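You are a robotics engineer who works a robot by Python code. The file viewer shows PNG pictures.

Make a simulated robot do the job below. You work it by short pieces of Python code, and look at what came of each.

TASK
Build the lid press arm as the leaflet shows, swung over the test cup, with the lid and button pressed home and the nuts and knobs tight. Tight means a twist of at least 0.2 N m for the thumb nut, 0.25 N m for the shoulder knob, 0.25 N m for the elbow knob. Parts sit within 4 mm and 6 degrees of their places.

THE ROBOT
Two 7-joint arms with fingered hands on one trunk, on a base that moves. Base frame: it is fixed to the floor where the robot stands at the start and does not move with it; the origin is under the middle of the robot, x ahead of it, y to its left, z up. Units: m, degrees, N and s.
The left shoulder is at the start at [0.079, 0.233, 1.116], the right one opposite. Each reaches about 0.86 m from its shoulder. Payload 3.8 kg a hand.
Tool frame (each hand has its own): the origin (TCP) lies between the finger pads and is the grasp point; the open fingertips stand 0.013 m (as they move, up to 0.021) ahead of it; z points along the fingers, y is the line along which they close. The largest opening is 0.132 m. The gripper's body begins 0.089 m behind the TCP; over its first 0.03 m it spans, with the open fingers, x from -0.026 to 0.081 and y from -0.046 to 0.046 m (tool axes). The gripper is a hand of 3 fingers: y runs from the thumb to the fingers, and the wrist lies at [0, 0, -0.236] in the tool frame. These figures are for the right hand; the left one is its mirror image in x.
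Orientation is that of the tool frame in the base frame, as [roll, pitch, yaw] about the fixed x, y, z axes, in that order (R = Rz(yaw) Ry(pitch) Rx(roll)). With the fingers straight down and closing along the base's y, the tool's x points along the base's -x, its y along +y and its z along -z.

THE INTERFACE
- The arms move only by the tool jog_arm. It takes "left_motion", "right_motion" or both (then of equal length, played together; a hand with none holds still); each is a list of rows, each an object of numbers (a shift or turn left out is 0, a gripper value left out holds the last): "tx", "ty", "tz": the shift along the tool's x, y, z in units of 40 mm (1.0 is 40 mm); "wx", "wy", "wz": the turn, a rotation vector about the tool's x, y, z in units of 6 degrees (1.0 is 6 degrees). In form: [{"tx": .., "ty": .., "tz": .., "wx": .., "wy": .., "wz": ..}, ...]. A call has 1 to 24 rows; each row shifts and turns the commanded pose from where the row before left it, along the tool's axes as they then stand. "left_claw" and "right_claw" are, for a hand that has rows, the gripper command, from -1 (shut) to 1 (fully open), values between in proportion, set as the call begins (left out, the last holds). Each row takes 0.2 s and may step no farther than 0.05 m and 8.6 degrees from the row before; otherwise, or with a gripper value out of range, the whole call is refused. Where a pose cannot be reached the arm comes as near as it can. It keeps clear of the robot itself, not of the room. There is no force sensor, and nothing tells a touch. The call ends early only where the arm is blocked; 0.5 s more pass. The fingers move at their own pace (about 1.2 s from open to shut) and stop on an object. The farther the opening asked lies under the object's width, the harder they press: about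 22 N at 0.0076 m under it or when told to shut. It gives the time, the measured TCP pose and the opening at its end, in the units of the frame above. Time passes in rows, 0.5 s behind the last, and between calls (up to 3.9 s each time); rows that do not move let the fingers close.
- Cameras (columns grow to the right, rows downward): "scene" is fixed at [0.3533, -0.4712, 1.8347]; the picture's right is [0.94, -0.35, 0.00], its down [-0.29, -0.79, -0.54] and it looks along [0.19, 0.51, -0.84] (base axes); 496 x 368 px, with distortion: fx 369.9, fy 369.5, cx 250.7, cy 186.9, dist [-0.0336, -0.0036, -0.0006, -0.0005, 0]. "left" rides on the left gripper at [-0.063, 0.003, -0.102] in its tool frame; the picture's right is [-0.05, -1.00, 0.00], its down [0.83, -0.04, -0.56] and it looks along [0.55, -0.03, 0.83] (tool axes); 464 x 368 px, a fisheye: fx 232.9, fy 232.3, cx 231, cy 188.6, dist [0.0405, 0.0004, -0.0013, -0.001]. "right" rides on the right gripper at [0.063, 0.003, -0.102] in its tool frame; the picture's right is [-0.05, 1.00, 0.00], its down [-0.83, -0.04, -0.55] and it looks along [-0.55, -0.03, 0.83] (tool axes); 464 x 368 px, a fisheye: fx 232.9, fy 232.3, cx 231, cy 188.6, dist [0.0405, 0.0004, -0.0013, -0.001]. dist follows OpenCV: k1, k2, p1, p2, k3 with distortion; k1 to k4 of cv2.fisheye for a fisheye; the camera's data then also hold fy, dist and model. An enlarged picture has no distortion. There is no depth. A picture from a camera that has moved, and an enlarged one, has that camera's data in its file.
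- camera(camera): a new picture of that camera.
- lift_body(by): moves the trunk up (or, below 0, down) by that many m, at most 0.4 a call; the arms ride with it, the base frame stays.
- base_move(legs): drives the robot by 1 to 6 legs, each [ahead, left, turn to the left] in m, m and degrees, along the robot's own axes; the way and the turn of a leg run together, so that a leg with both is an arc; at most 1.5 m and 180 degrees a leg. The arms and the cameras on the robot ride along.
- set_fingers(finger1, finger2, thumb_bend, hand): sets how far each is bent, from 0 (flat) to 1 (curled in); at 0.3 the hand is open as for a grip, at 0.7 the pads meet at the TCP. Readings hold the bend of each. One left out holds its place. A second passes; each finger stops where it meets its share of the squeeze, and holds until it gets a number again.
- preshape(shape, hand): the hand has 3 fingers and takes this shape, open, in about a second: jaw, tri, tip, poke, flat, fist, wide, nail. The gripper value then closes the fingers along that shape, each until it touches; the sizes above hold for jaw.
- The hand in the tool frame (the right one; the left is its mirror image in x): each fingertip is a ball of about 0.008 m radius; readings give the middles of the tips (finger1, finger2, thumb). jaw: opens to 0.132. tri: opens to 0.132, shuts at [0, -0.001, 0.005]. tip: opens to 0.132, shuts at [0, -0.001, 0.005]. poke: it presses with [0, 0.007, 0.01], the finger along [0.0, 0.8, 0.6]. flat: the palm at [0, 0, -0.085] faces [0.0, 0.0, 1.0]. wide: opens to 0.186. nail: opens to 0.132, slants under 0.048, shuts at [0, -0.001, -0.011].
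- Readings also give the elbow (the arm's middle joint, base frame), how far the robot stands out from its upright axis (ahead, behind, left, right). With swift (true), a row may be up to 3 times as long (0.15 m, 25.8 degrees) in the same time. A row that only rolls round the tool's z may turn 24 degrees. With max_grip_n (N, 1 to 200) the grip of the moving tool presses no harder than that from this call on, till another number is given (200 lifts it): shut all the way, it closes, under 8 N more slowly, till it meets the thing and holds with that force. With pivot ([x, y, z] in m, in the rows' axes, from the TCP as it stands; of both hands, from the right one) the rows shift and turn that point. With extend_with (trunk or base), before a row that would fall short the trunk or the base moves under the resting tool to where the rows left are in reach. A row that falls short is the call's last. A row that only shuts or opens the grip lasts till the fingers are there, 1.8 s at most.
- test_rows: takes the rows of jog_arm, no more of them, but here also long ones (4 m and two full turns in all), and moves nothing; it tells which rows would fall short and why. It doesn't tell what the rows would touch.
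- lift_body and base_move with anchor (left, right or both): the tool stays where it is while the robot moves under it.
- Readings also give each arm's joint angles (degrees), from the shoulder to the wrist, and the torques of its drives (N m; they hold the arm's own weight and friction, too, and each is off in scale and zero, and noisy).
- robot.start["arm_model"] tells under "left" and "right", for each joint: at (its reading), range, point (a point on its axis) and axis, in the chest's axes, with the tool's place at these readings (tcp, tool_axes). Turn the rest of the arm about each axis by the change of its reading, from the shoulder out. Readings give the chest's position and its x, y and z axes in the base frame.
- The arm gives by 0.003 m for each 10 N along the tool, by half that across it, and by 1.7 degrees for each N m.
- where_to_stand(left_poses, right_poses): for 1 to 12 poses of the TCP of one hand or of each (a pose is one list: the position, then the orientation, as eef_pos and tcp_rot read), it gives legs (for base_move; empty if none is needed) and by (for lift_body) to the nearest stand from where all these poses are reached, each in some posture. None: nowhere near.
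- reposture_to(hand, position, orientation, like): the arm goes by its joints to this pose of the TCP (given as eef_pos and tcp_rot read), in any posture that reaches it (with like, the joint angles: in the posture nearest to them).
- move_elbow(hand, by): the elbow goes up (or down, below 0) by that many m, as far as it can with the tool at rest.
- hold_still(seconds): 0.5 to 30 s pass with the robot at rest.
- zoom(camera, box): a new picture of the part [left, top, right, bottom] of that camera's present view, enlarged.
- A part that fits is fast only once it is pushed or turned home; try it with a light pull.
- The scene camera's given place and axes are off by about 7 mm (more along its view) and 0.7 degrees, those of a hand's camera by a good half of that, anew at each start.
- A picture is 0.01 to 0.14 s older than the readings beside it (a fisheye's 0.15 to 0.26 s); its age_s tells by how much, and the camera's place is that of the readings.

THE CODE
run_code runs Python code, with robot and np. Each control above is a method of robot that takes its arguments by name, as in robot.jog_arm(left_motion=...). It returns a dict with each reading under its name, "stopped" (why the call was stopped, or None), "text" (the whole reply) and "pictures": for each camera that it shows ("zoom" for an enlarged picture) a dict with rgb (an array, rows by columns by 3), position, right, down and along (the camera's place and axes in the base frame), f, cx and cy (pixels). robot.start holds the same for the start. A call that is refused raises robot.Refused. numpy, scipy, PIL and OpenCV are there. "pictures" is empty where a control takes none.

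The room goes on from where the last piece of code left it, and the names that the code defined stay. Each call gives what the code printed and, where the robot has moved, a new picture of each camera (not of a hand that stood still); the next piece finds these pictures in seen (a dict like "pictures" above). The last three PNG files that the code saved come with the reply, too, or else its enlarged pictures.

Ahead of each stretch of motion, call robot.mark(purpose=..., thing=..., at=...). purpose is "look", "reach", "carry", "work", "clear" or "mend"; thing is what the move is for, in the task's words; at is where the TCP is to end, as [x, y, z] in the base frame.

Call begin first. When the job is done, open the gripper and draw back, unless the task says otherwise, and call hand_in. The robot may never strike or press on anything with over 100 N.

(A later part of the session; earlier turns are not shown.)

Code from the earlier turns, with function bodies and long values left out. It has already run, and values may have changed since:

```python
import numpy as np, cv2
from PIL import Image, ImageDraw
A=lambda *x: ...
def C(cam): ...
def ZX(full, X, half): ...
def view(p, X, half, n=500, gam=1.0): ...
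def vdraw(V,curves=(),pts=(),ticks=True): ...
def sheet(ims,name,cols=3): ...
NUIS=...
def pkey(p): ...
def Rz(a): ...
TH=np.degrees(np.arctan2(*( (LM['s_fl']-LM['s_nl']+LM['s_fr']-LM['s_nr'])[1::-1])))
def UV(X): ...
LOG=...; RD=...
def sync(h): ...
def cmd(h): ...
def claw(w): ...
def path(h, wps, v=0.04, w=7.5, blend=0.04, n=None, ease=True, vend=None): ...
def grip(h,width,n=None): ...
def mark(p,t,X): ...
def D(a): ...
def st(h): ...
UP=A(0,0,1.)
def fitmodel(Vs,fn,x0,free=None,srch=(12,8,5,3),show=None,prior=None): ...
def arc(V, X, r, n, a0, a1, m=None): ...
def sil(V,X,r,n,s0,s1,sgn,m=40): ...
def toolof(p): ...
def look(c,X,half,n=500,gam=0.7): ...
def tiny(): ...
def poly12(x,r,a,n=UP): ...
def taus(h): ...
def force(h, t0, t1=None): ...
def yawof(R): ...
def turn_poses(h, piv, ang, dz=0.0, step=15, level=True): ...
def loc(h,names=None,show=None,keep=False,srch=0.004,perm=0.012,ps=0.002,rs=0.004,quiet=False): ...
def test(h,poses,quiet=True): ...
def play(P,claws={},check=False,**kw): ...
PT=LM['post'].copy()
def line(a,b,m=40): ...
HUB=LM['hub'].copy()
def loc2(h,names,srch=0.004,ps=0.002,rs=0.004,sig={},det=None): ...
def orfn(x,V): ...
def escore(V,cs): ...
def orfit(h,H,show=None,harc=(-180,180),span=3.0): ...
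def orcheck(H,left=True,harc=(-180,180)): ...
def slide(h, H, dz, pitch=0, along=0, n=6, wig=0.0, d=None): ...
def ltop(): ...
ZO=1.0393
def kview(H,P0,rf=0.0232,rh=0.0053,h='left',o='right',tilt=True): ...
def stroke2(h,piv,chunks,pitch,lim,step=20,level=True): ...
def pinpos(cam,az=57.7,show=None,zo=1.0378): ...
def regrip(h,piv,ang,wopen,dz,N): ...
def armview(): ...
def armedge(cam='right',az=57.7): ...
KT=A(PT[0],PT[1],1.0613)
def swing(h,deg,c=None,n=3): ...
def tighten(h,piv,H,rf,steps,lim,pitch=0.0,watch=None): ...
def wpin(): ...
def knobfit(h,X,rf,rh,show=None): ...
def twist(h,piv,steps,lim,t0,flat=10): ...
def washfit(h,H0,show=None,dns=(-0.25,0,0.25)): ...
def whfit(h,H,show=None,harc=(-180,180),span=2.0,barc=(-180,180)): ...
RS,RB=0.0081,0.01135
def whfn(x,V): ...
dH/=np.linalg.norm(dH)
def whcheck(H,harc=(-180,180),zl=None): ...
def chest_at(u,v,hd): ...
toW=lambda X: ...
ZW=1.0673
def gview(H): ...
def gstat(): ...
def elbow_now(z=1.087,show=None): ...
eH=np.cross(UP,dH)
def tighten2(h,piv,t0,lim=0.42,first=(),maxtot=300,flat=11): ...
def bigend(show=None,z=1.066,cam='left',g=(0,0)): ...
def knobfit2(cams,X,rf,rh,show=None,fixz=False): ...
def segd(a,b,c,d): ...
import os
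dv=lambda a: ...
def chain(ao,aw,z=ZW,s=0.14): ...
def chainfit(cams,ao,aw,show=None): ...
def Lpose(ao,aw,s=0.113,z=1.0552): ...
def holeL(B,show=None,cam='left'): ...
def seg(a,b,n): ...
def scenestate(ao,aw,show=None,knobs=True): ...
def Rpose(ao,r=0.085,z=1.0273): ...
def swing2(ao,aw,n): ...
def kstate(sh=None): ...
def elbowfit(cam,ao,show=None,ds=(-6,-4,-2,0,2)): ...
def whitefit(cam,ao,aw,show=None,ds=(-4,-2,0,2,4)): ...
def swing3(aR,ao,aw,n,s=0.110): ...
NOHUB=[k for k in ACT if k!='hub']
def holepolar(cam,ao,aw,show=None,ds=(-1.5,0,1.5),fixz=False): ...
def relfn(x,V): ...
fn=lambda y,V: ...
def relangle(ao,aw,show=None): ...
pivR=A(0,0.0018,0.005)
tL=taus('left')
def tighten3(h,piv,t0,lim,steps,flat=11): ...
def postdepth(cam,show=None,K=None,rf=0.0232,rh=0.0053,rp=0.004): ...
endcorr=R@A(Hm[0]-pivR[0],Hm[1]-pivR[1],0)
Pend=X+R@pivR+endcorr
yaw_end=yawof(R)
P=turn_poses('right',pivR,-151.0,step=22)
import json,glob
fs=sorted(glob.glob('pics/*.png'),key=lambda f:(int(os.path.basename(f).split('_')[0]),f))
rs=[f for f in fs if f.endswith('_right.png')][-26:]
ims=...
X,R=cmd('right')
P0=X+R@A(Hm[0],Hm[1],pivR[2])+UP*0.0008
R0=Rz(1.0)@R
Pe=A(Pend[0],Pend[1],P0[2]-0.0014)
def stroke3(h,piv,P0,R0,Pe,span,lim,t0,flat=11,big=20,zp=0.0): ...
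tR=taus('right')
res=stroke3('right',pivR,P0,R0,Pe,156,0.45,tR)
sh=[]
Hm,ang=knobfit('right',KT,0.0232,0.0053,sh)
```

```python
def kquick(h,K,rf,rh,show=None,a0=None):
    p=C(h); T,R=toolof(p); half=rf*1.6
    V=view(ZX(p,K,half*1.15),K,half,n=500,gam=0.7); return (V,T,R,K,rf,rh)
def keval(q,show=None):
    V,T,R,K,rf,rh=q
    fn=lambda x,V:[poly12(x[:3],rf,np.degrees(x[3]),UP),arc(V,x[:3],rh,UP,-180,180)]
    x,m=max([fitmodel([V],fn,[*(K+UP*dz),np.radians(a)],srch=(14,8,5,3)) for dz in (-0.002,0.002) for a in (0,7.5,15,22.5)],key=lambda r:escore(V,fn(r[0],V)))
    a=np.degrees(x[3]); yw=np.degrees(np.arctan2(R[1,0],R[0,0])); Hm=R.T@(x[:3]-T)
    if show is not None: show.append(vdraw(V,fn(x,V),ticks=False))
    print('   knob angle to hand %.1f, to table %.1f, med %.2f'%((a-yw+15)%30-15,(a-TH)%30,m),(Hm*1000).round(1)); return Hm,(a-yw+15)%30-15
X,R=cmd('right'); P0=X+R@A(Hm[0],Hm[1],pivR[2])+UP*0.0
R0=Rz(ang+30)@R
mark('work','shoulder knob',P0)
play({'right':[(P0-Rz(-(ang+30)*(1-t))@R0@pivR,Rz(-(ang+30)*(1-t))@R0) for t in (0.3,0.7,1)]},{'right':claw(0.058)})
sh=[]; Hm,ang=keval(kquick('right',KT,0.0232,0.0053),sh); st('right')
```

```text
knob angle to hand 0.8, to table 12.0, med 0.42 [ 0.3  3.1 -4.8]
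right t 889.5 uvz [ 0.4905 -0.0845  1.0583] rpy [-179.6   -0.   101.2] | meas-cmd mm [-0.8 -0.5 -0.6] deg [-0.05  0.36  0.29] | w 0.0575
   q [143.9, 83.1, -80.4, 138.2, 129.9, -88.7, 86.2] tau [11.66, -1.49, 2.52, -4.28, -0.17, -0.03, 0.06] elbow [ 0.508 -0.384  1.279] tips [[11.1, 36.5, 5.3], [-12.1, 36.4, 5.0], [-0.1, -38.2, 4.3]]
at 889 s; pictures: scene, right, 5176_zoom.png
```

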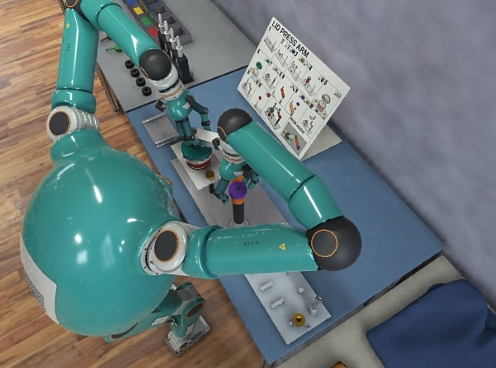

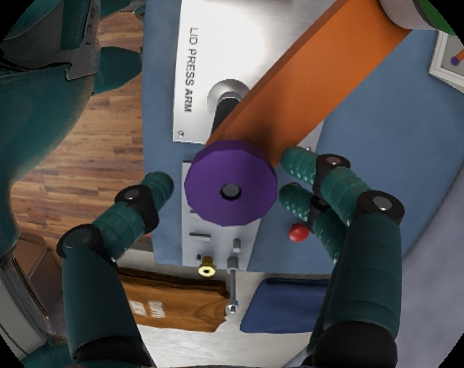

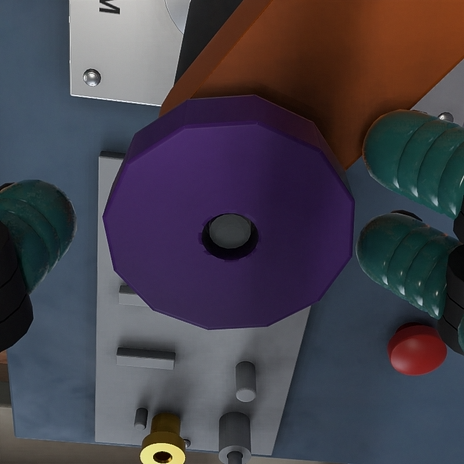

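```python
X,R=cmd('right'); Xn=X+R@A(0.0003,0.0011,-0.0021)
play({'right':[(Xn,R)]}); grip('right',0.0,13); tR=taus('right'); print(RD['time_s'],RD['right_width'],RD['right_fingertips'])
Q=[kquick('right',KT,0.0232,0.0053)]
tot=0
for a in (8,8,8,8):
    play({'right':turn_poses('right',pivR,a,step=8)}); tot+=a; t=taus('right'); F=force('right',tR)
    print('t',RD['time_s'],'turned',tot,'j7',RD['right_joint angles'][6],'twist %.2f'%t[6],F[0],'w',RD['right_width'],(A(RD['right_fingertips'])*1000).round(0).astype(int).tolist(),'| L',force('left',tL)[0])
    Q.append(kquick('right',KT,0.0232,0.0053))
    if t[6]>0.55 or np.hypot(*F[0][:2])>10: break
play({'right':turn_poses('right',pivR,-1.0)*3},{'right':claw(0.06)})
Q.append(kquick('right',KT,0.0232,0.0053))
sh=[]
for q in Q: Hm,ang=keval(q,sh)
sheet(sh,'a.png',3)
```

```text
891.6 0.0398 [[0.0122, 0.0284, 0.0048], [-0.0123, 0.0281, 0.0051], [-0.0006, -0.0273, 0.0043]]
t 892.2 turned 8 j7 93.7 twist 0.38 [-1.3 -0.5 -2. ] w 0.0397 [[12, 28, 5], [-12, 28, 5], [-1, -27, 4]] | L [ 0.  -0.1  0.1]
t 892.8 turned 16 j7 101.6 twist 0.01 [-0.6 -3.3  1.9] w 0.0381 [[12, 28, 6], [-12, 27, 5], [0, -27, 4]] | L [ 0.6 -0.7 -1.3]
t 893.4 turned 24 j7 109.9 twist -0.03 [0.2 2.9 2.7] w 0.0364 [[12, 24, 3], [-12, 27, 5], [0, -24, 4]] | L [-0.2  0.3  0.7]
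t 894.1 turned 32 j7 116.7 twist 0.28 [1.1 1.7 3.5] w 0.0351 [[12, 24, 3], [-12, 26, 5], [0, -24, 4]] | L [-0.  -0.  -0.5]
   knob angle to hand -0.6, to table 10.6, med 0.31 [ 0.4  1.9 -1.8]
   knob angle to hand 5.1, to table 8.7, med 0.26 [ 0.   1.8 -2. ]
   knob angle to hand 14.9, to table 10.2, med 0.76 [ 0.1  1.9 -1. ]
   knob angle to hand -5.9, to table 11.2, med 0.51 [-3.   1.6 -0.5]
   knob angle to hand 2.0, to table 11.4, med 0.49 [-2.5  1.9  0. ]
   knob angle to hand 1.6, to table 11.6, med 0.61 [-1.2  2.4 -0.3]
at 895 s; pictures: scene, right, a.png
```

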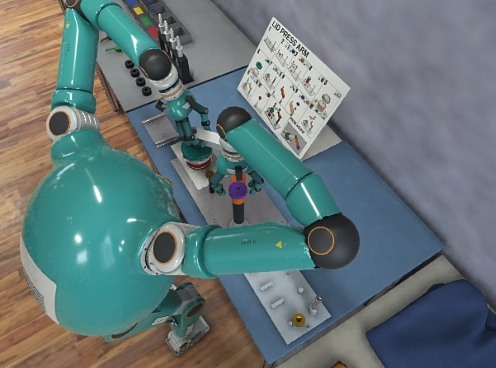

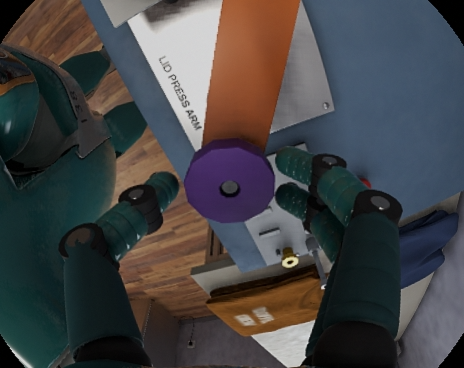

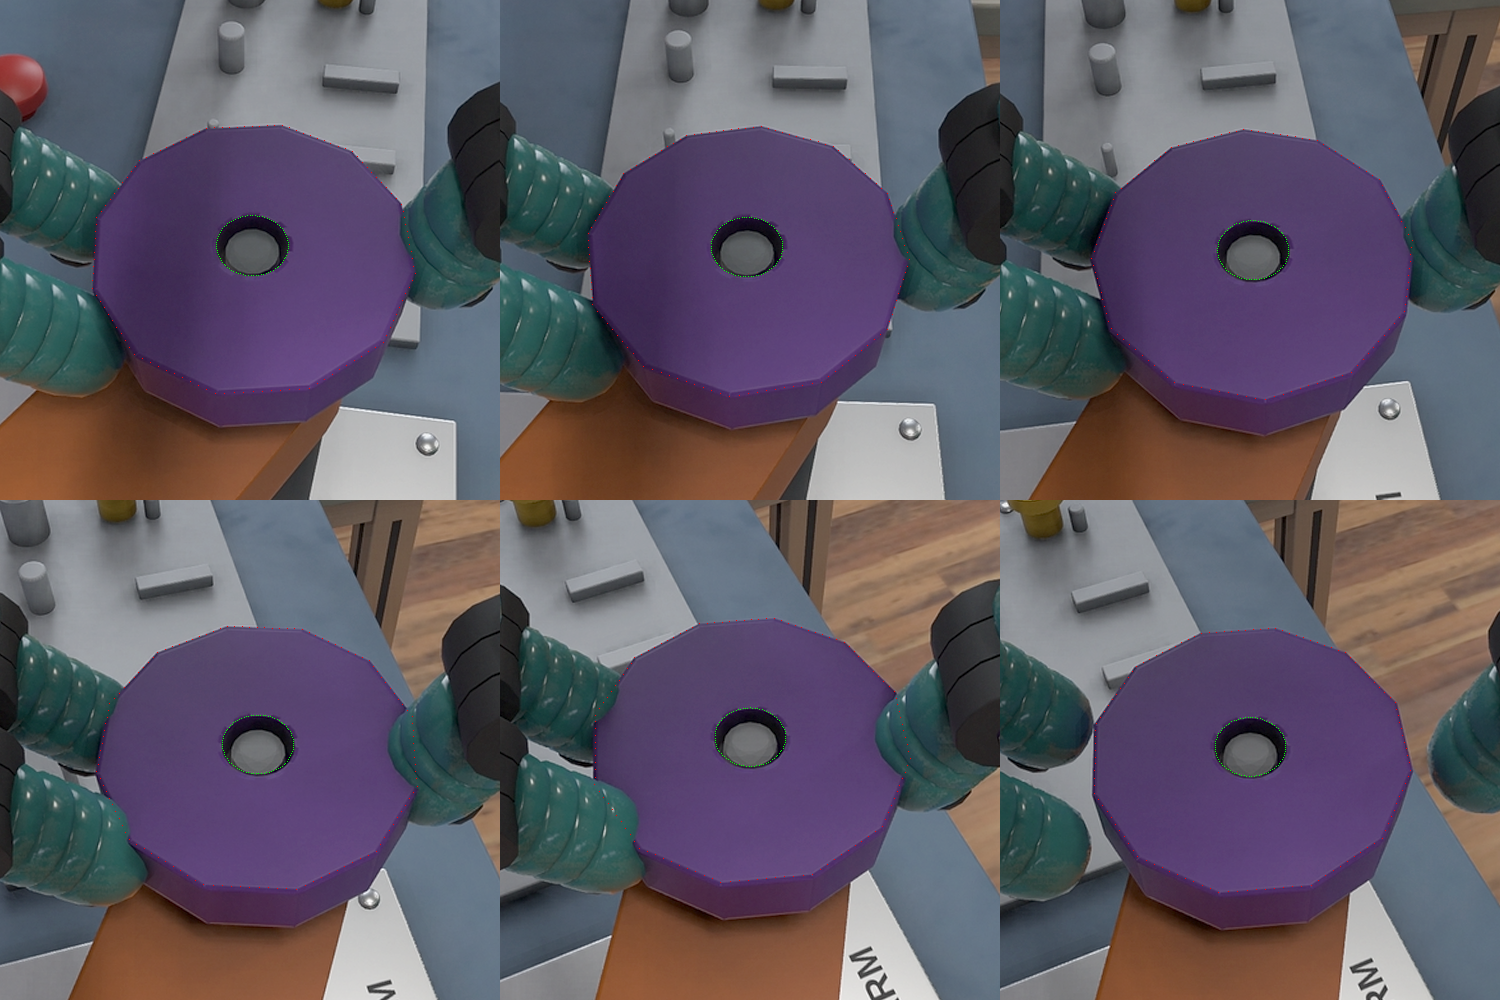

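```python
def hubfix(cam,show=None):
    V=look(cam,HUB-UP*0.01,0.03,n=600)
    fh=lambda y,V:[arc(V,y[:3],0.014,UP,-85,85),arc(V,y[:3],0.0057,UP,-65,65),sil(V,y[:3],0.014,UP,0.002,0.014,1),sil(V,y[:3],0.014,UP,0.002,0.014,-1)]
    y,mh=fitmodel([V],fh,[*HUB],free=[1,1,0],srch=(22,14,8,5,3))
    if show is not None: show.append(vdraw(V,fh(y,V)))
    print('   hub seen off by',(UV(y-HUB)*1000).round(1),'med %.2f'%mh); return y
sh=[]; loc('left'); ao,aw,x=holepolar('left',57,129.8,sh); y=hubfix('left',sh)
NUIS.pop(pkey(C('right')),None); loc('right',NOHUB)
V=look('right',chain(57,0,ZO,0)-dv(57)*0.07,0.05,n=600)
fo=lambda q,V:[line(A(q[0],q[1],ZO)+dv(np.degrees(q[2]))*0.035+np.cross(UP,dv(np.degrees(q[2])))*s*0.018,A(q[0],q[1],ZO)+dv(np.degrees(q[2]))*0.1+np.cross(UP,dv(np.degrees(q[2])))*s*0.018) for s in (1,-1)]
q,m=fitmodel([V],fo,[PT[0],PT[1],np.radians(57)],free=[0,1,1],srch=(22,14,8,5,3),show=sh); print('orange by edges',np.degrees(q[2]),m)
sheet(sh,'a.png',3); st('left')
```

```text
loc left corr [-0.7  0.  -1.2] [-0.05  0.13  0.07] sd [0.3 0.3 0.3] s_fl:0.1 s_nr:0.0 hub:0.1 
   left hole [0.4807 0.143  1.0675] radial -4.50 mm, round the post 1.17 deg (4.6 mm) | rel 72.11 orange 57.26 white 129.37 med 0.50
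   hub seen off by [-0.  -0.2  0. ] med 0.49
loc right corr [-0.4  0.2  0.2] [-0.01  0.01  0.14] sd [0.8 0.5 0.8] s_fr:0.0 bush:0.0 FEW
orange by edges 57.40531368522125 0.6714079311703556
left t 895.2 uvz [0.4997 0.1204 1.0602] rpy [-179.9  -25.1  -52.1] | meas-cmd mm [-0.1 -0.6  0.4] deg [-0.04 -0.16 -0.04] | w 0.0364
   q [144.3, 72.4, -83.4, 136.6, -67.1, 60.5, 122.0] tau [8.43, 0.47, 5.3, -2.38, -0.15, -0.28, -0.01] elbow [0.362 0.488 1.298] tips [[-11.4, 26.9, 5.4], [12.2, 26.2, 6.0], [-0.1, -26.2, 4.5]]
at 895 s; pictures: a.png
```

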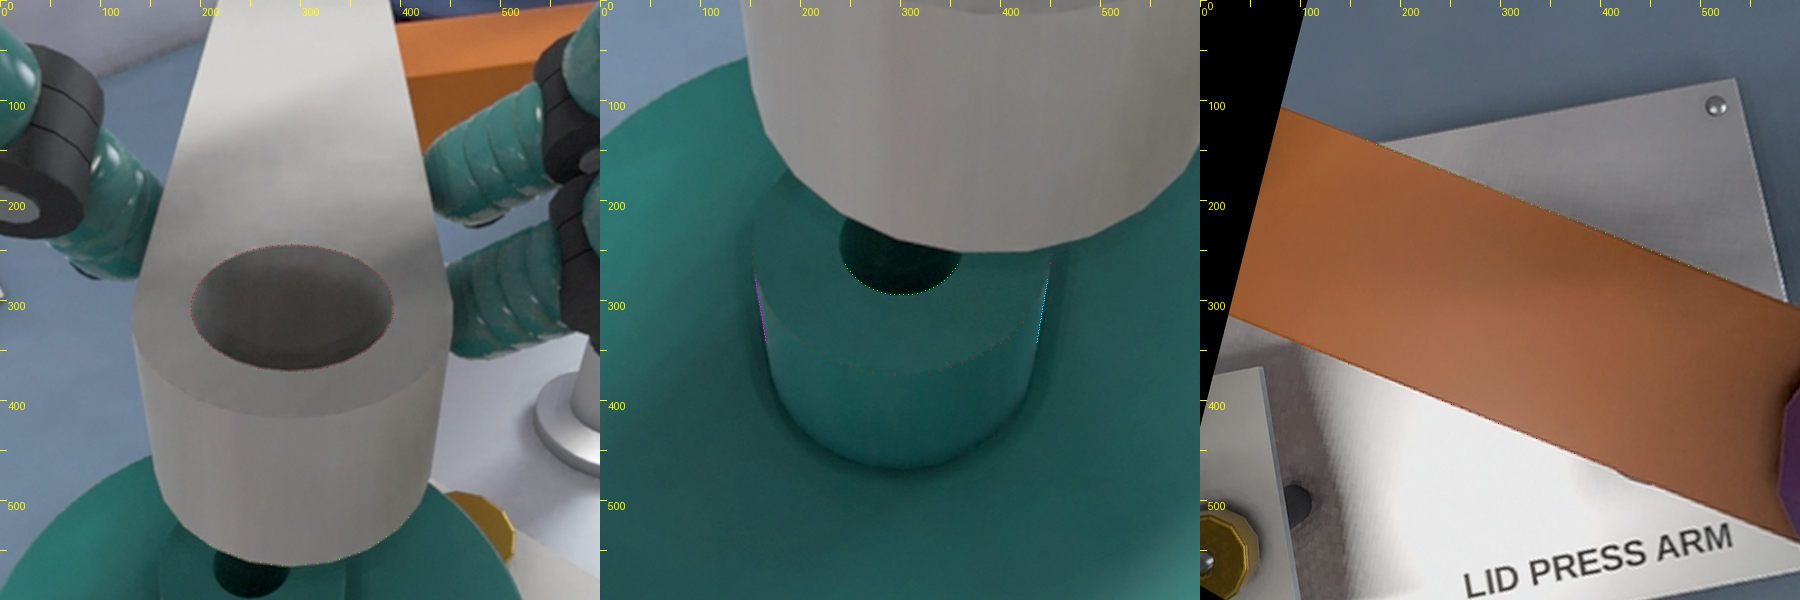

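```python
X,R=cmd('right'); P0=X+R@A(Hm[0],Hm[1],pivR[2])+UP*(-Hm[2]-0.0028); R0=Rz(ang+1)@R
mark('work','shoulder knob',P0)
play({'right':[(P0-R0@pivR,R0)]},{'right':claw(0.054)})
def firm(h,piv,K,rf,rh,n,steps,lim,wopen):
    grip(h,0.0,n); t0=taus(h); print(RD['time_s'],RD[h+'_width'],RD[h+'_fingertips'],t0[4:])
    Q=[kquick(h,K,rf,rh)]; tot=0; best=0; sg=-1 if h=='left' else 1; idle=-0.05 if h=='left' else 0.0
    for a in steps:
        play({h:turn_poses(h,piv,a,step=8)}); tot+=a; t=taus(h); F=force(h,t0); tq=sg*(t[6]-idle)
        print('t',RD['time_s'],'turned',tot,'j7',RD[h+'_joint angles'][6],'twist %.2f'%tq,F[0],'w',RD[h+'_width'],(A(RD[h+'_fingertips'])*1000).round(0).astype(int).tolist())
        Q.append(kquick(h,K,rf,rh))
        if tq>lim or tq<best-0.15 or np.hypot(*F[0][:2])>10: break
        best=max(best,tq)
    play({h:turn_poses(h,piv,-2.0)*3},{h:claw(wopen)})
    Q.append(kquick(h,K,rf,rh)); return Q
Q=firm('right',pivR,KT,0.0232,0.0053,20,(6,3,2.5,2.5),0.6,0.06)
sh=[]
for q in Q: Hm,ang=keval(q,sh)
loc('left'); ao,aw,x=holepolar('left',57,129.4,sh)
sheet(sh,'a.png',3)
```

```text
897.1 0.0394 [[0.0115, 0.0283, 0.0054], [-0.0119, 0.0278, 0.0043], [-0.0001, -0.0271, 0.0042]] [-0.21 -0.1  -0.02]
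t 897.7 turned 6 j7 119.0 twist 0.40 [-0.6  1.1  1.1] w 0.0395 [[12, 28, 5], [-12, 28, 4], [0, -27, 4]]
t 898.1 turned 9 j7 121.4 twist 0.49 [ 1.1  0.8 -0.2] w 0.0393 [[12, 28, 5], [-12, 28, 4], [0, -27, 4]]
t 898.7 turned 11.5 j7 124.4 twist -0.24 [ -5.5 -13.6   1.9] w 0.036 [[12, 26, 4], [-12, 21, 3], [0, -25, 4]]
   knob angle to hand -0.5, to table 12.0, med 0.65 [-0.2  1.8 -3.5]
   knob angle to hand 2.6, to table 9.9, med 0.53 [-0.3  1.8 -3.5]
   knob angle to hand 5.1, to table 10.0, med 0.50 [-0.6  1.8 -3.6]
   knob angle to hand 12.5, to table 13.8, med 0.68 [ 5.   0.8 -3.5]
   knob angle to hand 13.2, to table 16.3, med 0.74 [-1.4  1.4 -3.2]
loc left corr [-0.3  0.9 -1.5] [-0.1   0.15  0.11] sd [0.3 0.3 0.3] s_fl:0.1 s_nr:0.0 hub:0.1 
   left hole [0.4804 0.1427 1.0673] radial -4.79 mm, round the post 1.25 deg (4.9 mm) | rel 72.30 orange 57.24 white 129.55 med 0.51
at 900 s; pictures: scene, right, a.png
```

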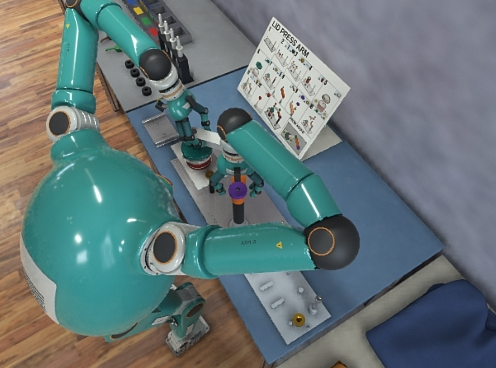

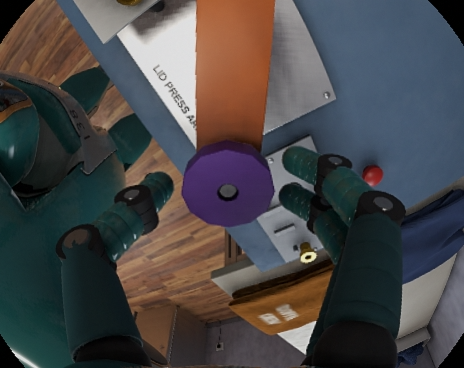

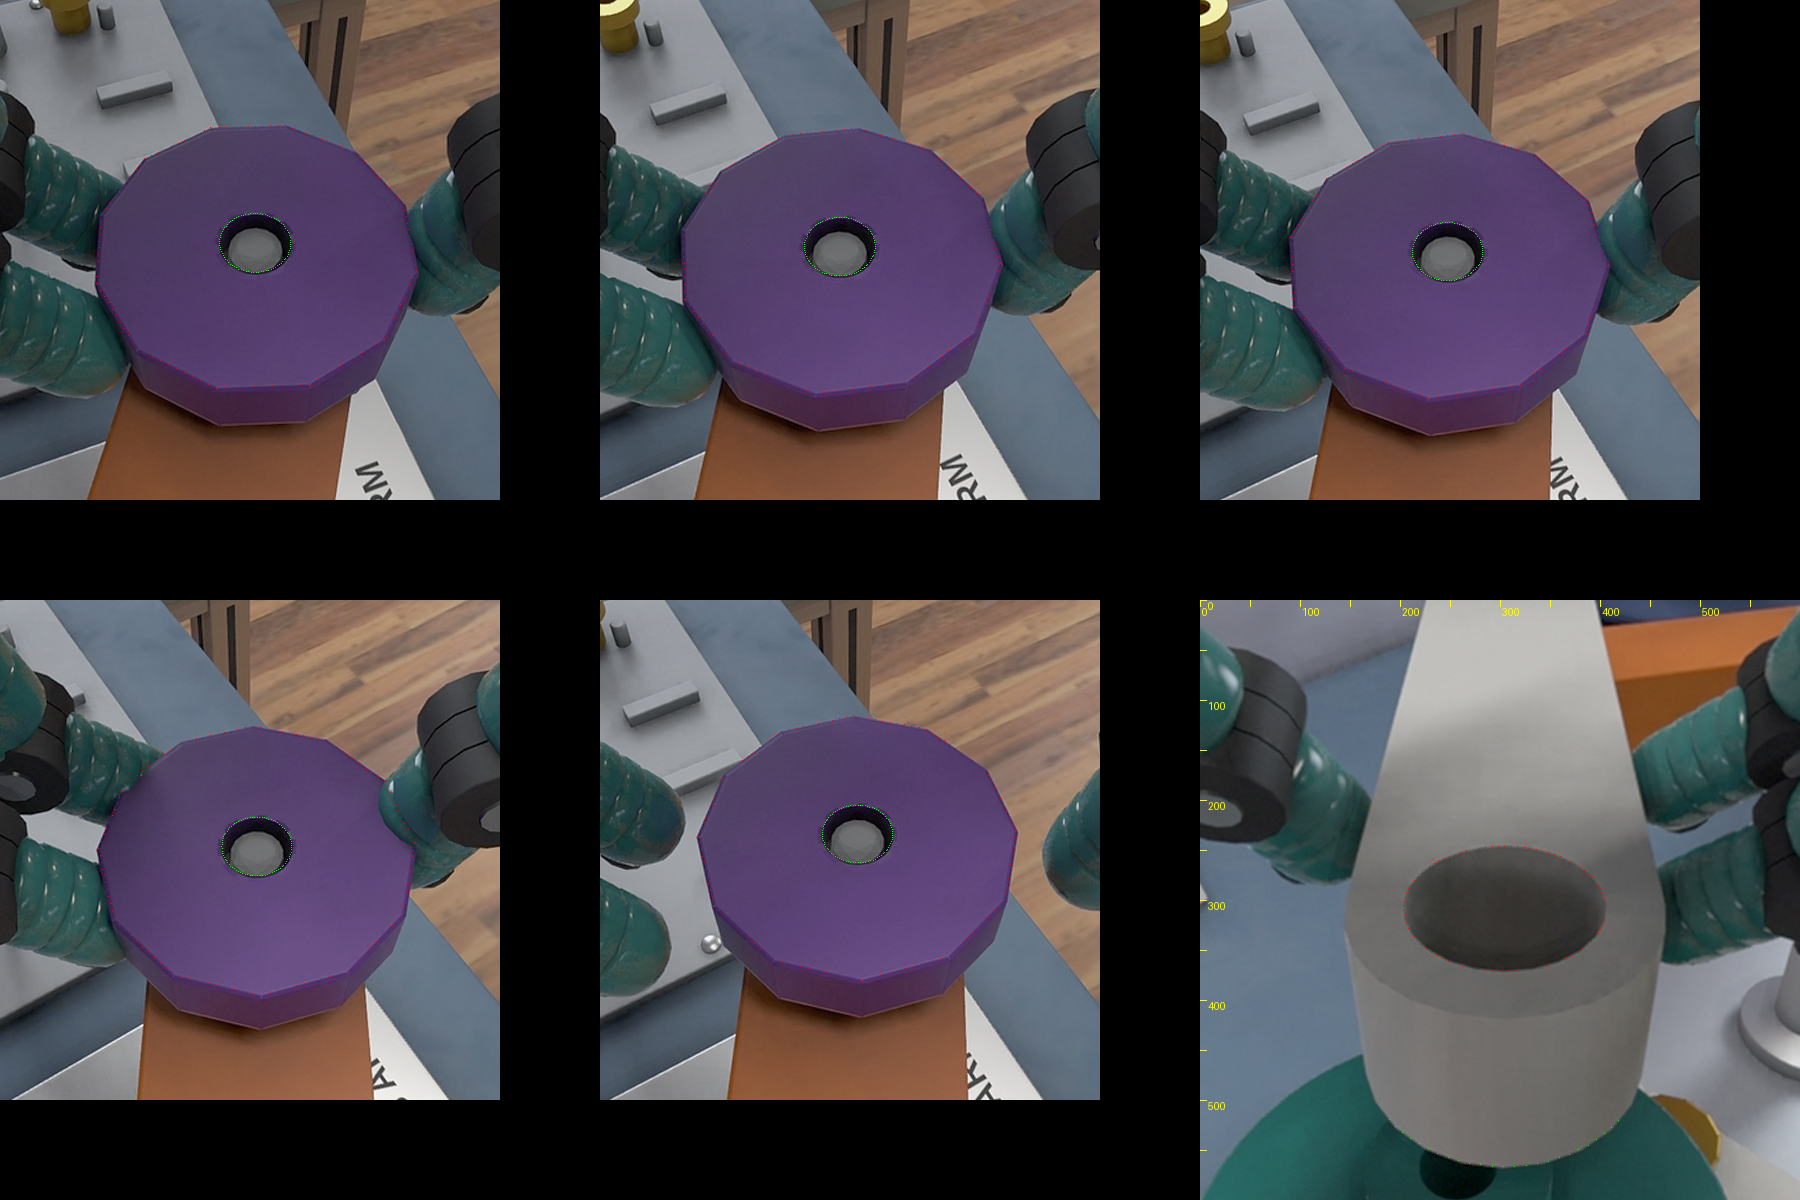

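```python
X,R=cmd('right'); P0=X+R@A(Hm[0],Hm[1],pivR[2])+UP*(-Hm[2]-0.0032); R0=Rz(ang+2.5)@R
play({'right':[(P0-Rz(-(ang+2.5)*0.5)@R0@pivR,Rz(-(ang+2.5)*0.5)@R0),(P0-R0@pivR,R0)]},{'right':claw(0.056)})
Hm,ang=keval(kquick('right',KT,0.0232,0.0053)); tiny()
```

```text
knob angle to hand -2.6, to table 16.4, med 0.57 [ 1.4  2.4 -3.3]
at 901 s; pictures: scene, right
```

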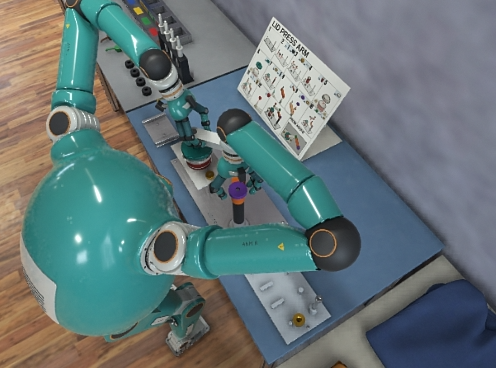

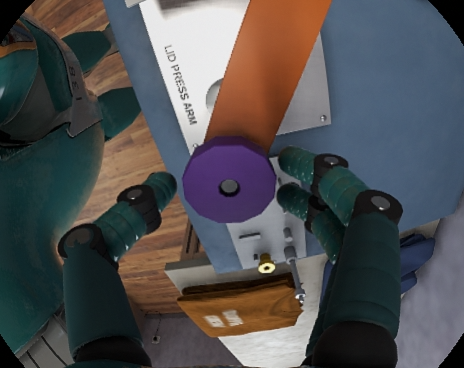

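```python
X,R=cmd('right'); P0=X+R@A(0.0010,0.0022,pivR[2]); R0=Rz(-1.8)@R
play({'right':[(P0-R0@pivR,R0)]},{'right':claw(0.052)})
def firm2(h,piv,K,rf,rh,n,steps,lim,wopen,show=None,slip=4.0):
    grip(h,0.0,n); t0=taus(h); print(RD['time_s'],RD[h+'_width'],RD[h+'_fingertips'],t0[4:])
    Hm,a0=keval(kquick(h,K,rf,rh),show); tot=0; best=0; sg=-1 if h=='left' else 1; idle=-0.05 if h=='left' else 0.0
    for a in steps:
        if best>0.3: a=min(a,1.5)
        play({h:turn_poses(h,piv,a,step=8)}); tot+=a; t=taus(h); F=force(h,t0); tq=sg*(t[6]-idle)
        print('t',RD['time_s'],'turned',tot,'j7',RD[h+'_joint angles'][6],'twist %.2f'%tq,F[0],'w',RD[h+'_width'],(A(RD[h+'_fingertips'])*1000).round(0).astype(int).tolist())
        Hm,an=keval(kquick(h,K,rf,rh),show)
        if tq>lim or tq<best-0.15 or np.hypot(*F[0][:2])>10 or an>slip: break
        best=max(best,tq)
    play({h:turn_poses(h,piv,-2.5)})
    play({h:[cmd(h)]*4},{h:claw(wopen)})
    return keval(kquick(h,K,rf,rh),show)
sh=[]; Hm,ang=firm2('right',pivR,KT,0.0232,0.0053,22,(4,3,2,2,2,2,2),0.41,0.06,sh)
Kp,ap=knobfit2(['scene'],KT,0.0232,0.0053,sh,fixz=True)
loc('left'); ao,aw,x=holepolar('left',57,129.4,sh)
sheet([cv2.resize(s,(400,400)) for s in sh],'a.png',4)
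```

```text
902.9 0.0402 [[0.0118, 0.0289, 0.0043], [-0.0118, 0.0272, 0.0047], [-0.0001, -0.027, 0.0037]] [-0.1  -0.07 -0.02]
   knob angle to hand -0.8, to table 16.3, med 0.59 [ 0.3  2.  -3.3]
t 903.6 turned 4 j7 112.7 twist 0.29 [ 1.  -0.1  0.7] w 0.0402 [[12, 29, 5], [-12, 27, 5], [0, -28, 4]]
   knob angle to hand 2.6, to table 16.2, med 0.59 [ 0.1  1.9 -3.2]
t 904.1 turned 7 j7 115.3 twist 0.45 [ 0.2 -1.1  3.5] w 0.0398 [[12, 29, 5], [-12, 27, 5], [0, -28, 4]]
   knob angle to hand 5.0, to table 16.1, med 0.61 [-0.3  1.9 -3. ]
   knob angle to hand 3.9, to table 16.4, med 0.31 [ 0.7  2.  -4.7]
   knob top [ 0.4938 -0.0829  1.0613] angle to table 16.3 med 0.26
loc left corr [-0.6  0.2 -1.3] [-0.06  0.08  0.03] sd [0.3 0.3 0.3] s_fl:0.1 s_nr:0.0 hub:0.1 
   left hole [0.4806 0.1426 1.0674] radial -4.84 mm, round the post 1.19 deg (4.7 mm) | rel 72.34 orange 57.17 white 129.51 med 0.54
at 907 s; pictures: scene, right, a.png
```

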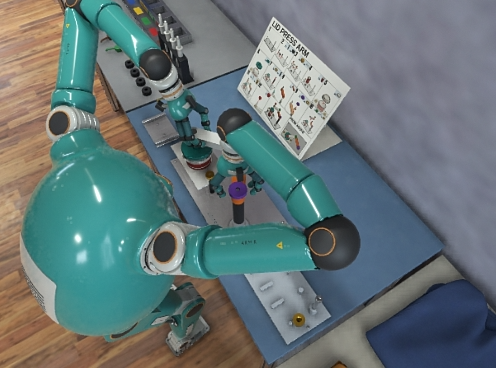

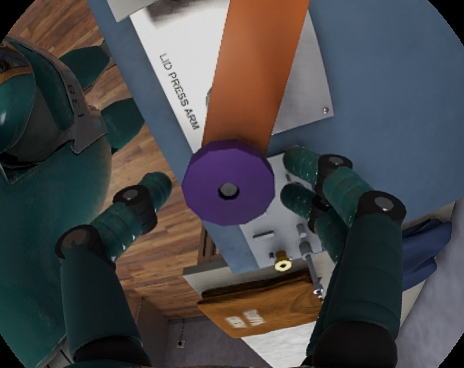

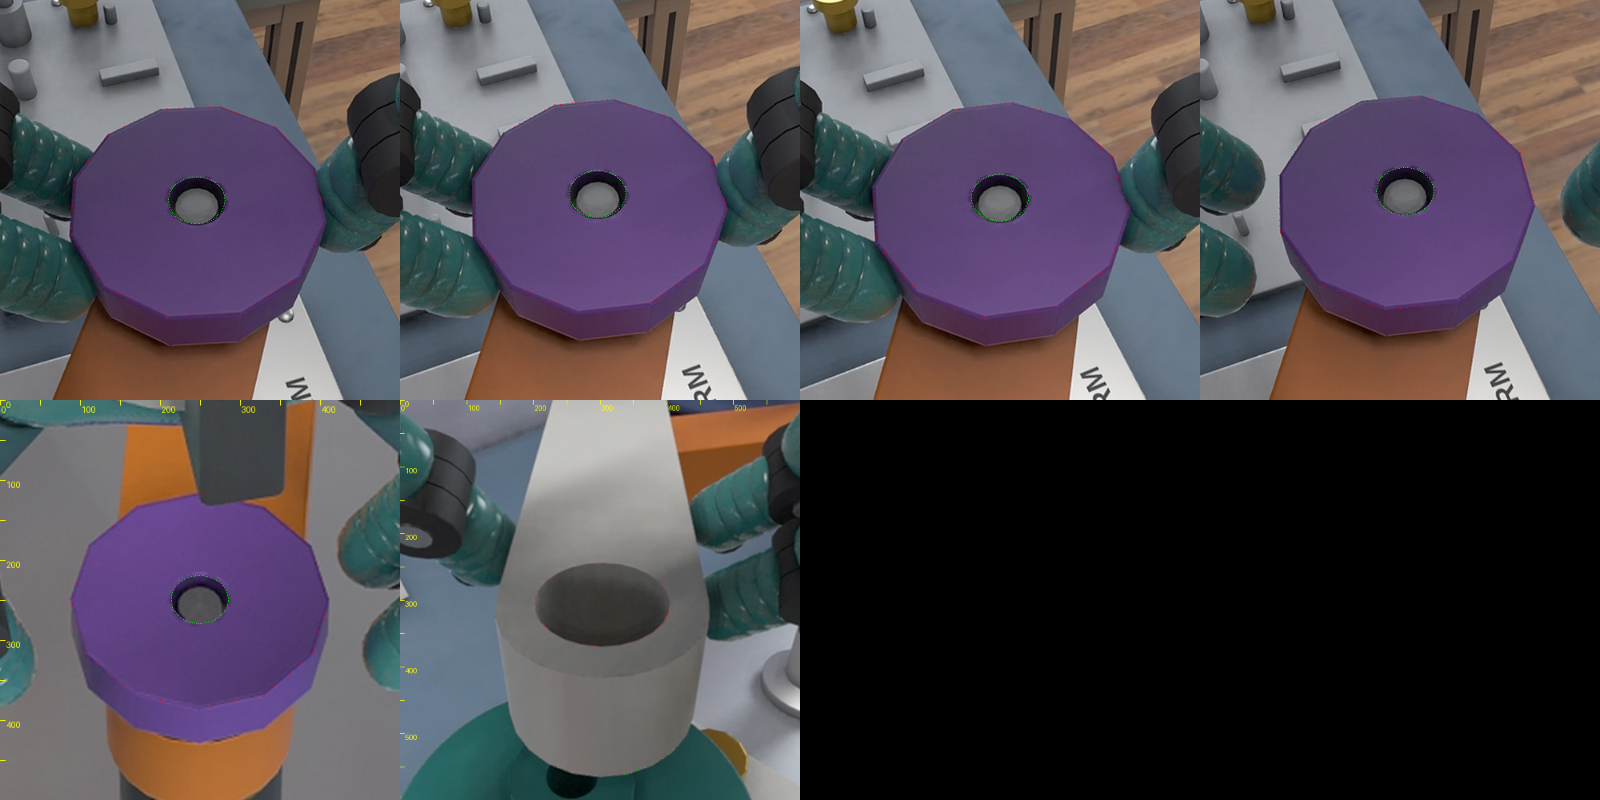

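```python
Kg=chain(57.2,0,1.0853,0); Rk=D(69.0); Xk=Kg-Rk@A(0,pivR[1],-0.001)
NUIS.pop(pkey(C('right')),None); sync('right'); x0,r0=cmd('right')
Pr=path('right',[(A(x0[0],x0[1],1.112),None),(A(Xk[0],Xk[1],1.112),Rk),(Xk+UP*0.004,Rk)],v=0.028,w=8,blend=0.02)
test('right',Pr); print(len(Pr))
mark('work','elbow knob',Xk)
play({'right':Pr},{'right':claw(0.056)})
st('right')
sh=[]; Hm,ang=keval(kquick('right',Kg,0.0194,0.0043),sh); sheet(sh,'a.png',3)
```

```text
10
right t 908.9 uvz [0.5691 0.036  1.0887] rpy [-179.8    0.1   69. ] | meas-cmd mm [1.1 0.7 0.4] deg [0.   0.24 0.  ] | w 0.0556
   q [145.5, 59.6, -86.7, 109.8, 125.9, -89.2, 112.6] tau [16.77, 1.33, 3.03, -4.14, -0.13, 0.07, -0.01] elbow [ 0.556 -0.264  1.313] tips [[12.2, 36.4, 4.8], [-12.2, 35.4, 4.4], [0.0, -37.0, 4.1]]
   knob angle to hand -1.6, to table 7.4, med 0.40 [-1.4  0.7  3.3]
at 909 s; pictures: scene, right, a.png
```

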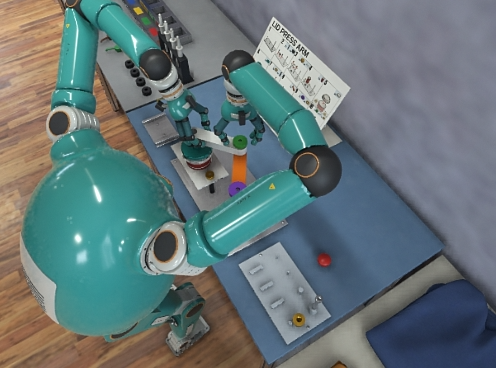

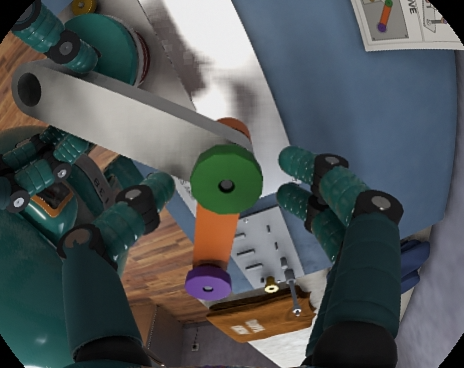

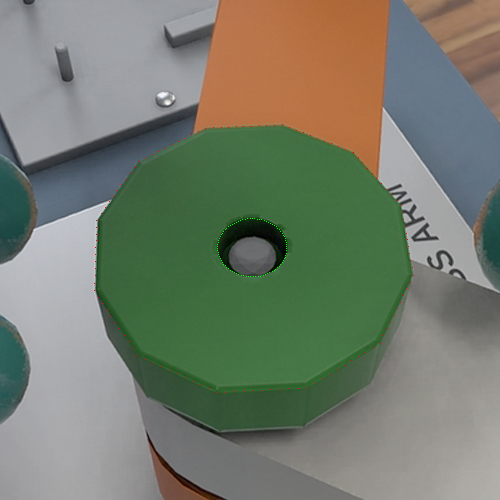

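```python
def bq(g=(0,0),show=None,cam='left'):
    B=A(HUB[0],HUB[1],ZW)+dH*g[0]+eH*g[1]; V=look(cam,(B+HUB)/2+UP*0.002,0.042,n=600)
    def fn(x,V):
        b=A(x[0],x[1],ZW+x[4]); y=A(x[2],x[3],HUB[2]+x[4])
        return [arc(V,b,RB,UP,-180,180),arc(V,b-UP*0.024,0.0179,UP,-60,60),arc(V,y,0.014,UP,-75,75),arc(V,y,0.0057,UP,-45,45),sil(V,y,0.014,UP,0.003,0.014,1),sil(V,y,0.014,UP,0.003,0.014,-1),arc(V,y-UP*0.02,0.014,UP,-70,70)]
    rs=[fitmodel([V],fn,[*(B+eH*de+dH*dd)[:2],*HUB[:2],0.001],srch=(22,14,8,5,3)) for dd in (-0.002,0.002) for de in (-0.003,0,0.003)]
    x,m=max(rs,key=lambda r:escore(V,fn(r[0],V)))
    if show is not None: show.append(vdraw(V,fn(x,V)))
    ob=A(x[0]-x[2],x[1]-x[3],0); P=HUB+ob; d=np.linalg.norm((P-PT)[:2]); az=np.degrees(np.arctan2(*UV(P-PT)[1::-1])); rel=2*np.degrees(np.arccos(d/0.28))
    print('   hole - hub: along %.2f across %.2f | uv'%(ob@dH*1000,ob@eH*1000),(UV(ob)*1000).round(1)[:2],'rel %.2f orange %.2f white %.2f dz %.1f med %.2f'%(rel,az-rel/2,az+rel/2,x[4]*1000,m)); return ob
sh=[]; ob=bq((-0.0014,0.0067),sh)
X,R=cmd('right'); P0=X+R@A(Hm[0],Hm[1]-0.0012,pivR[2])+UP*(-Hm[2]-0.0008); R0=Rz(ang+0.8)@R; XG0=P0-R0@A(0,0,pivR[2]); RG0=R0
mark('mend','white forearm swung over the test cup',Lpose(57.5,126.6,0.105)[0])
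play({'right':[(XG0,RG0)]*2},{'right':claw(0.0375)},max_grip_n=40); tR=taus('right'); tL=taus('left'); print(RD['right_width'],RD['right_fingertips'])
Hm,ang=keval(kquick('right',Kg,0.0194,0.0043),sh)
sheet(sh,'a.png',3)
```

```text
hole - hub: along -1.26 across 6.49 | uv [-4.5 -4.9] rel 72.21 orange 57.22 white 129.43 dz 1.4 med 0.49
0.0405 [[0.0124, 0.0281, 0.0048], [-0.0119, 0.0283, 0.005], [-0.0004, -0.0279, 0.0046]]
   knob angle to hand -0.9, to table 7.2, med 0.48 [ 0.2  1.  -1.2]
at 910 s; pictures: scene, right, a.png
```

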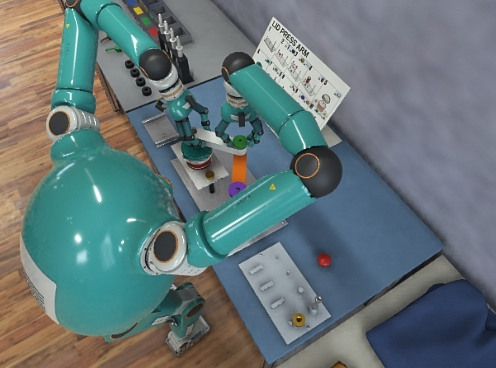

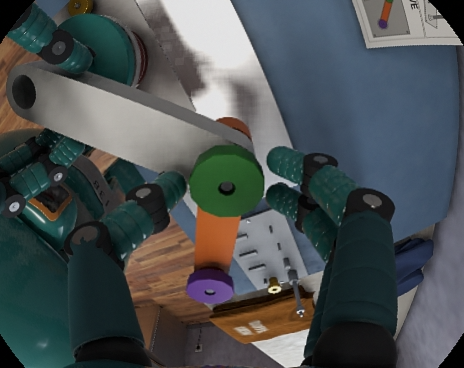

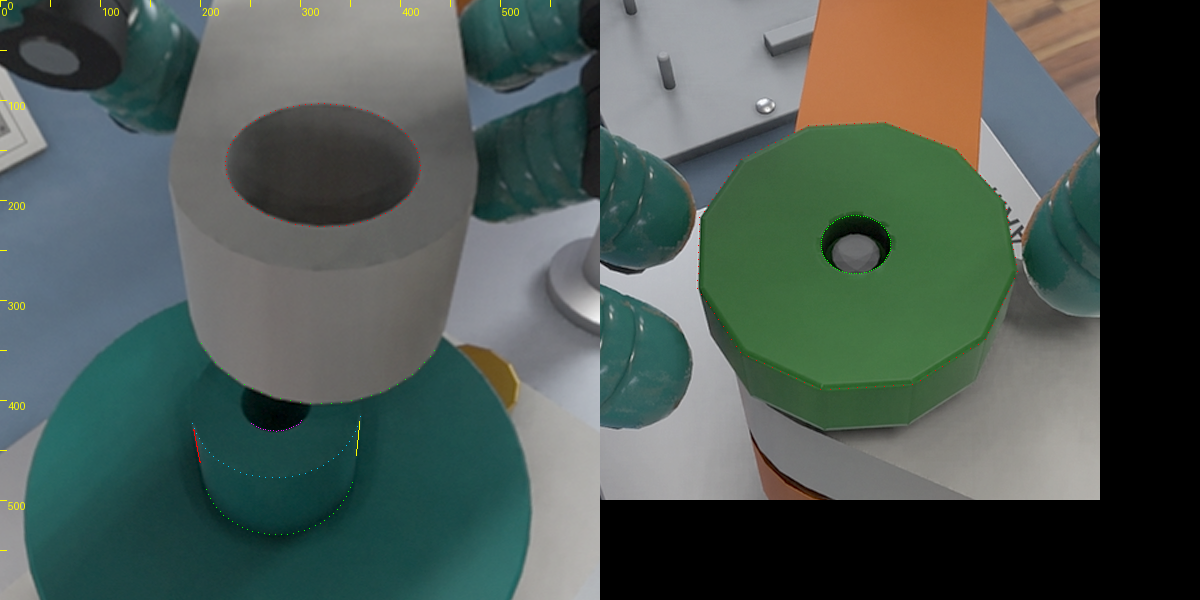

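```python
tang=dv(147.5); stp=[0.0,58.9,128.0]
def push(dr,ao,aw,n=4):
    d0,a0,w0=stp; ts=np.linspace(0,1,n+1)[1:]
    play({'right':[(XG0+tang*(d0+(dr-d0)*t),RG0) for t in ts],'left':[Lpose(a0+(ao-a0)*t,w0+(aw-w0)*t,0.105) for t in ts]}); stp[:]=[dr,ao,aw]
    print('t',RD['time_s'],'R',force('right',tR),(A(RD['right_fingertips'])[:,1]*1000).round(1),'L',force('left',tL),(A(RD['left_fingertips'])[:,1]*1000).round(1))
push(0.007,57.7,122.6,5)
sh=[]; ob=bq((-0.001,0.002),sh); Hm,ang=keval(kquick('right',Kg,0.0194,0.0043),sh); sheet(sh,'a.png',3)
```

```text
t 911.2 R (array([ 1. , -2.5,  0.4]), -0.05) [ 29.2  28.3 -27.9] L (array([-0.8, -0.4, -2.5]), -0.12) [ 28.1  27.1 -26.2]
   hole - hub: along 1.48 across -5.20 | uv [3.3 4.3] rel 65.83 orange 58.39 white 124.22 dz 1.2 med 0.45
   knob angle to hand -5.2, to table 3.0, med 0.58 [-0.8  4.8  0.1]
at 916 s; pictures: scene, right, left, a.png
```

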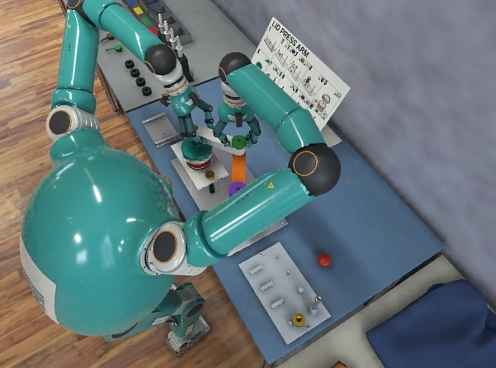

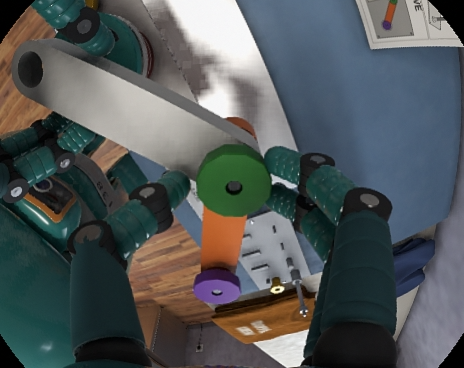

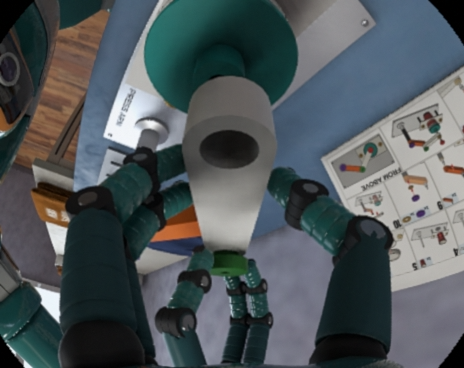

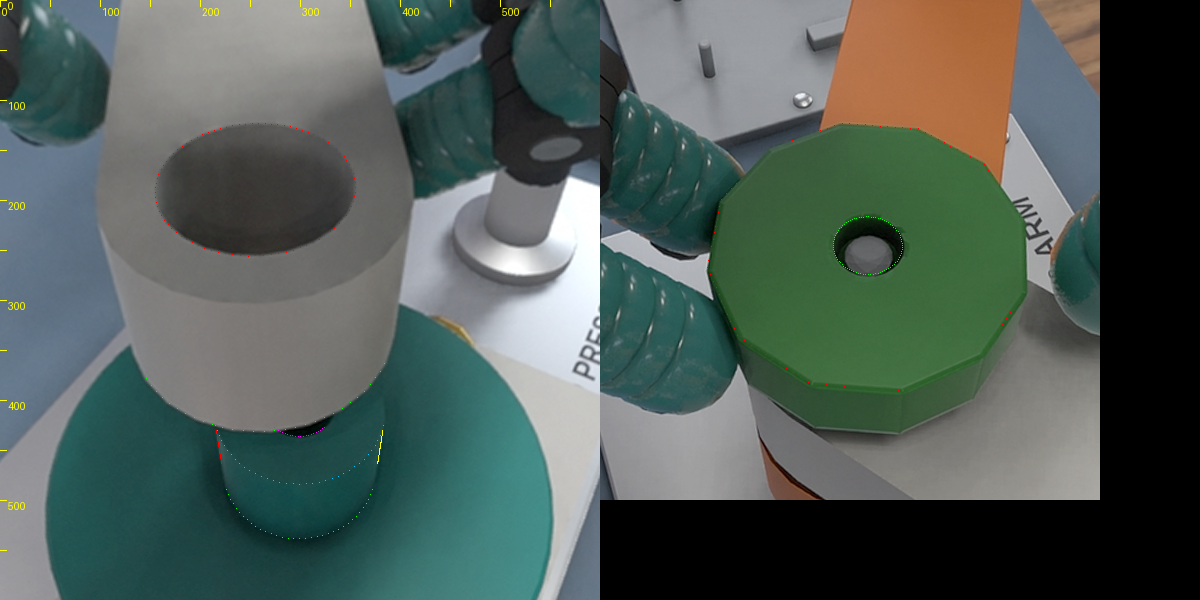

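```python
mark('mend','white forearm',Lpose(57.7,127.6,0.105)[0])
push(0.0025,57.9,127.8,4)
sh=[]; ob=bq((0.001,0.0),sh); Kg=chain(58.3,0,1.0853,0); Hm,ang=keval(kquick('right',Kg,0.0194,0.0043),sh)
Kp,ap=knobfit2(['scene'],KT,0.0232,0.0053,sh,fixz=True); Kp,ap=knobfit2(['right'],KT,0.0232,0.0053,sh,fixz=True)
postdepth('right',sh,Kg,0.0194,0.0043,0.003)
sheet(sh,'a.png',3)
```

```text
t 917.6 R (array([-0.5,  0.5,  0.5]), -0.06) [ 27.2  26.5 -27.9] L (array([ 0.8, -0.1, -1.4]), 0.05) [ 26.1  27.1 -28.7]
   hole - hub: along 2.79 across 2.69 | uv [-3.8  0.6] rel 68.32 orange 58.93 white 127.25 dz 0.9 med 0.49
   knob angle to hand -0.4, to table 7.7, med 0.48 [-0.   0.3 -1.1]
   knob top [ 0.4938 -0.0828  1.0613] angle to table 18.2 med 0.26
   knob top [ 0.4921 -0.0856  1.0613] angle to table 18.2 med 0.66
    right knob top z 1.0860, post top 2.03 mm below it, r 2.96 med 0.45
at 924 s; pictures: scene, right, left, a.png
```

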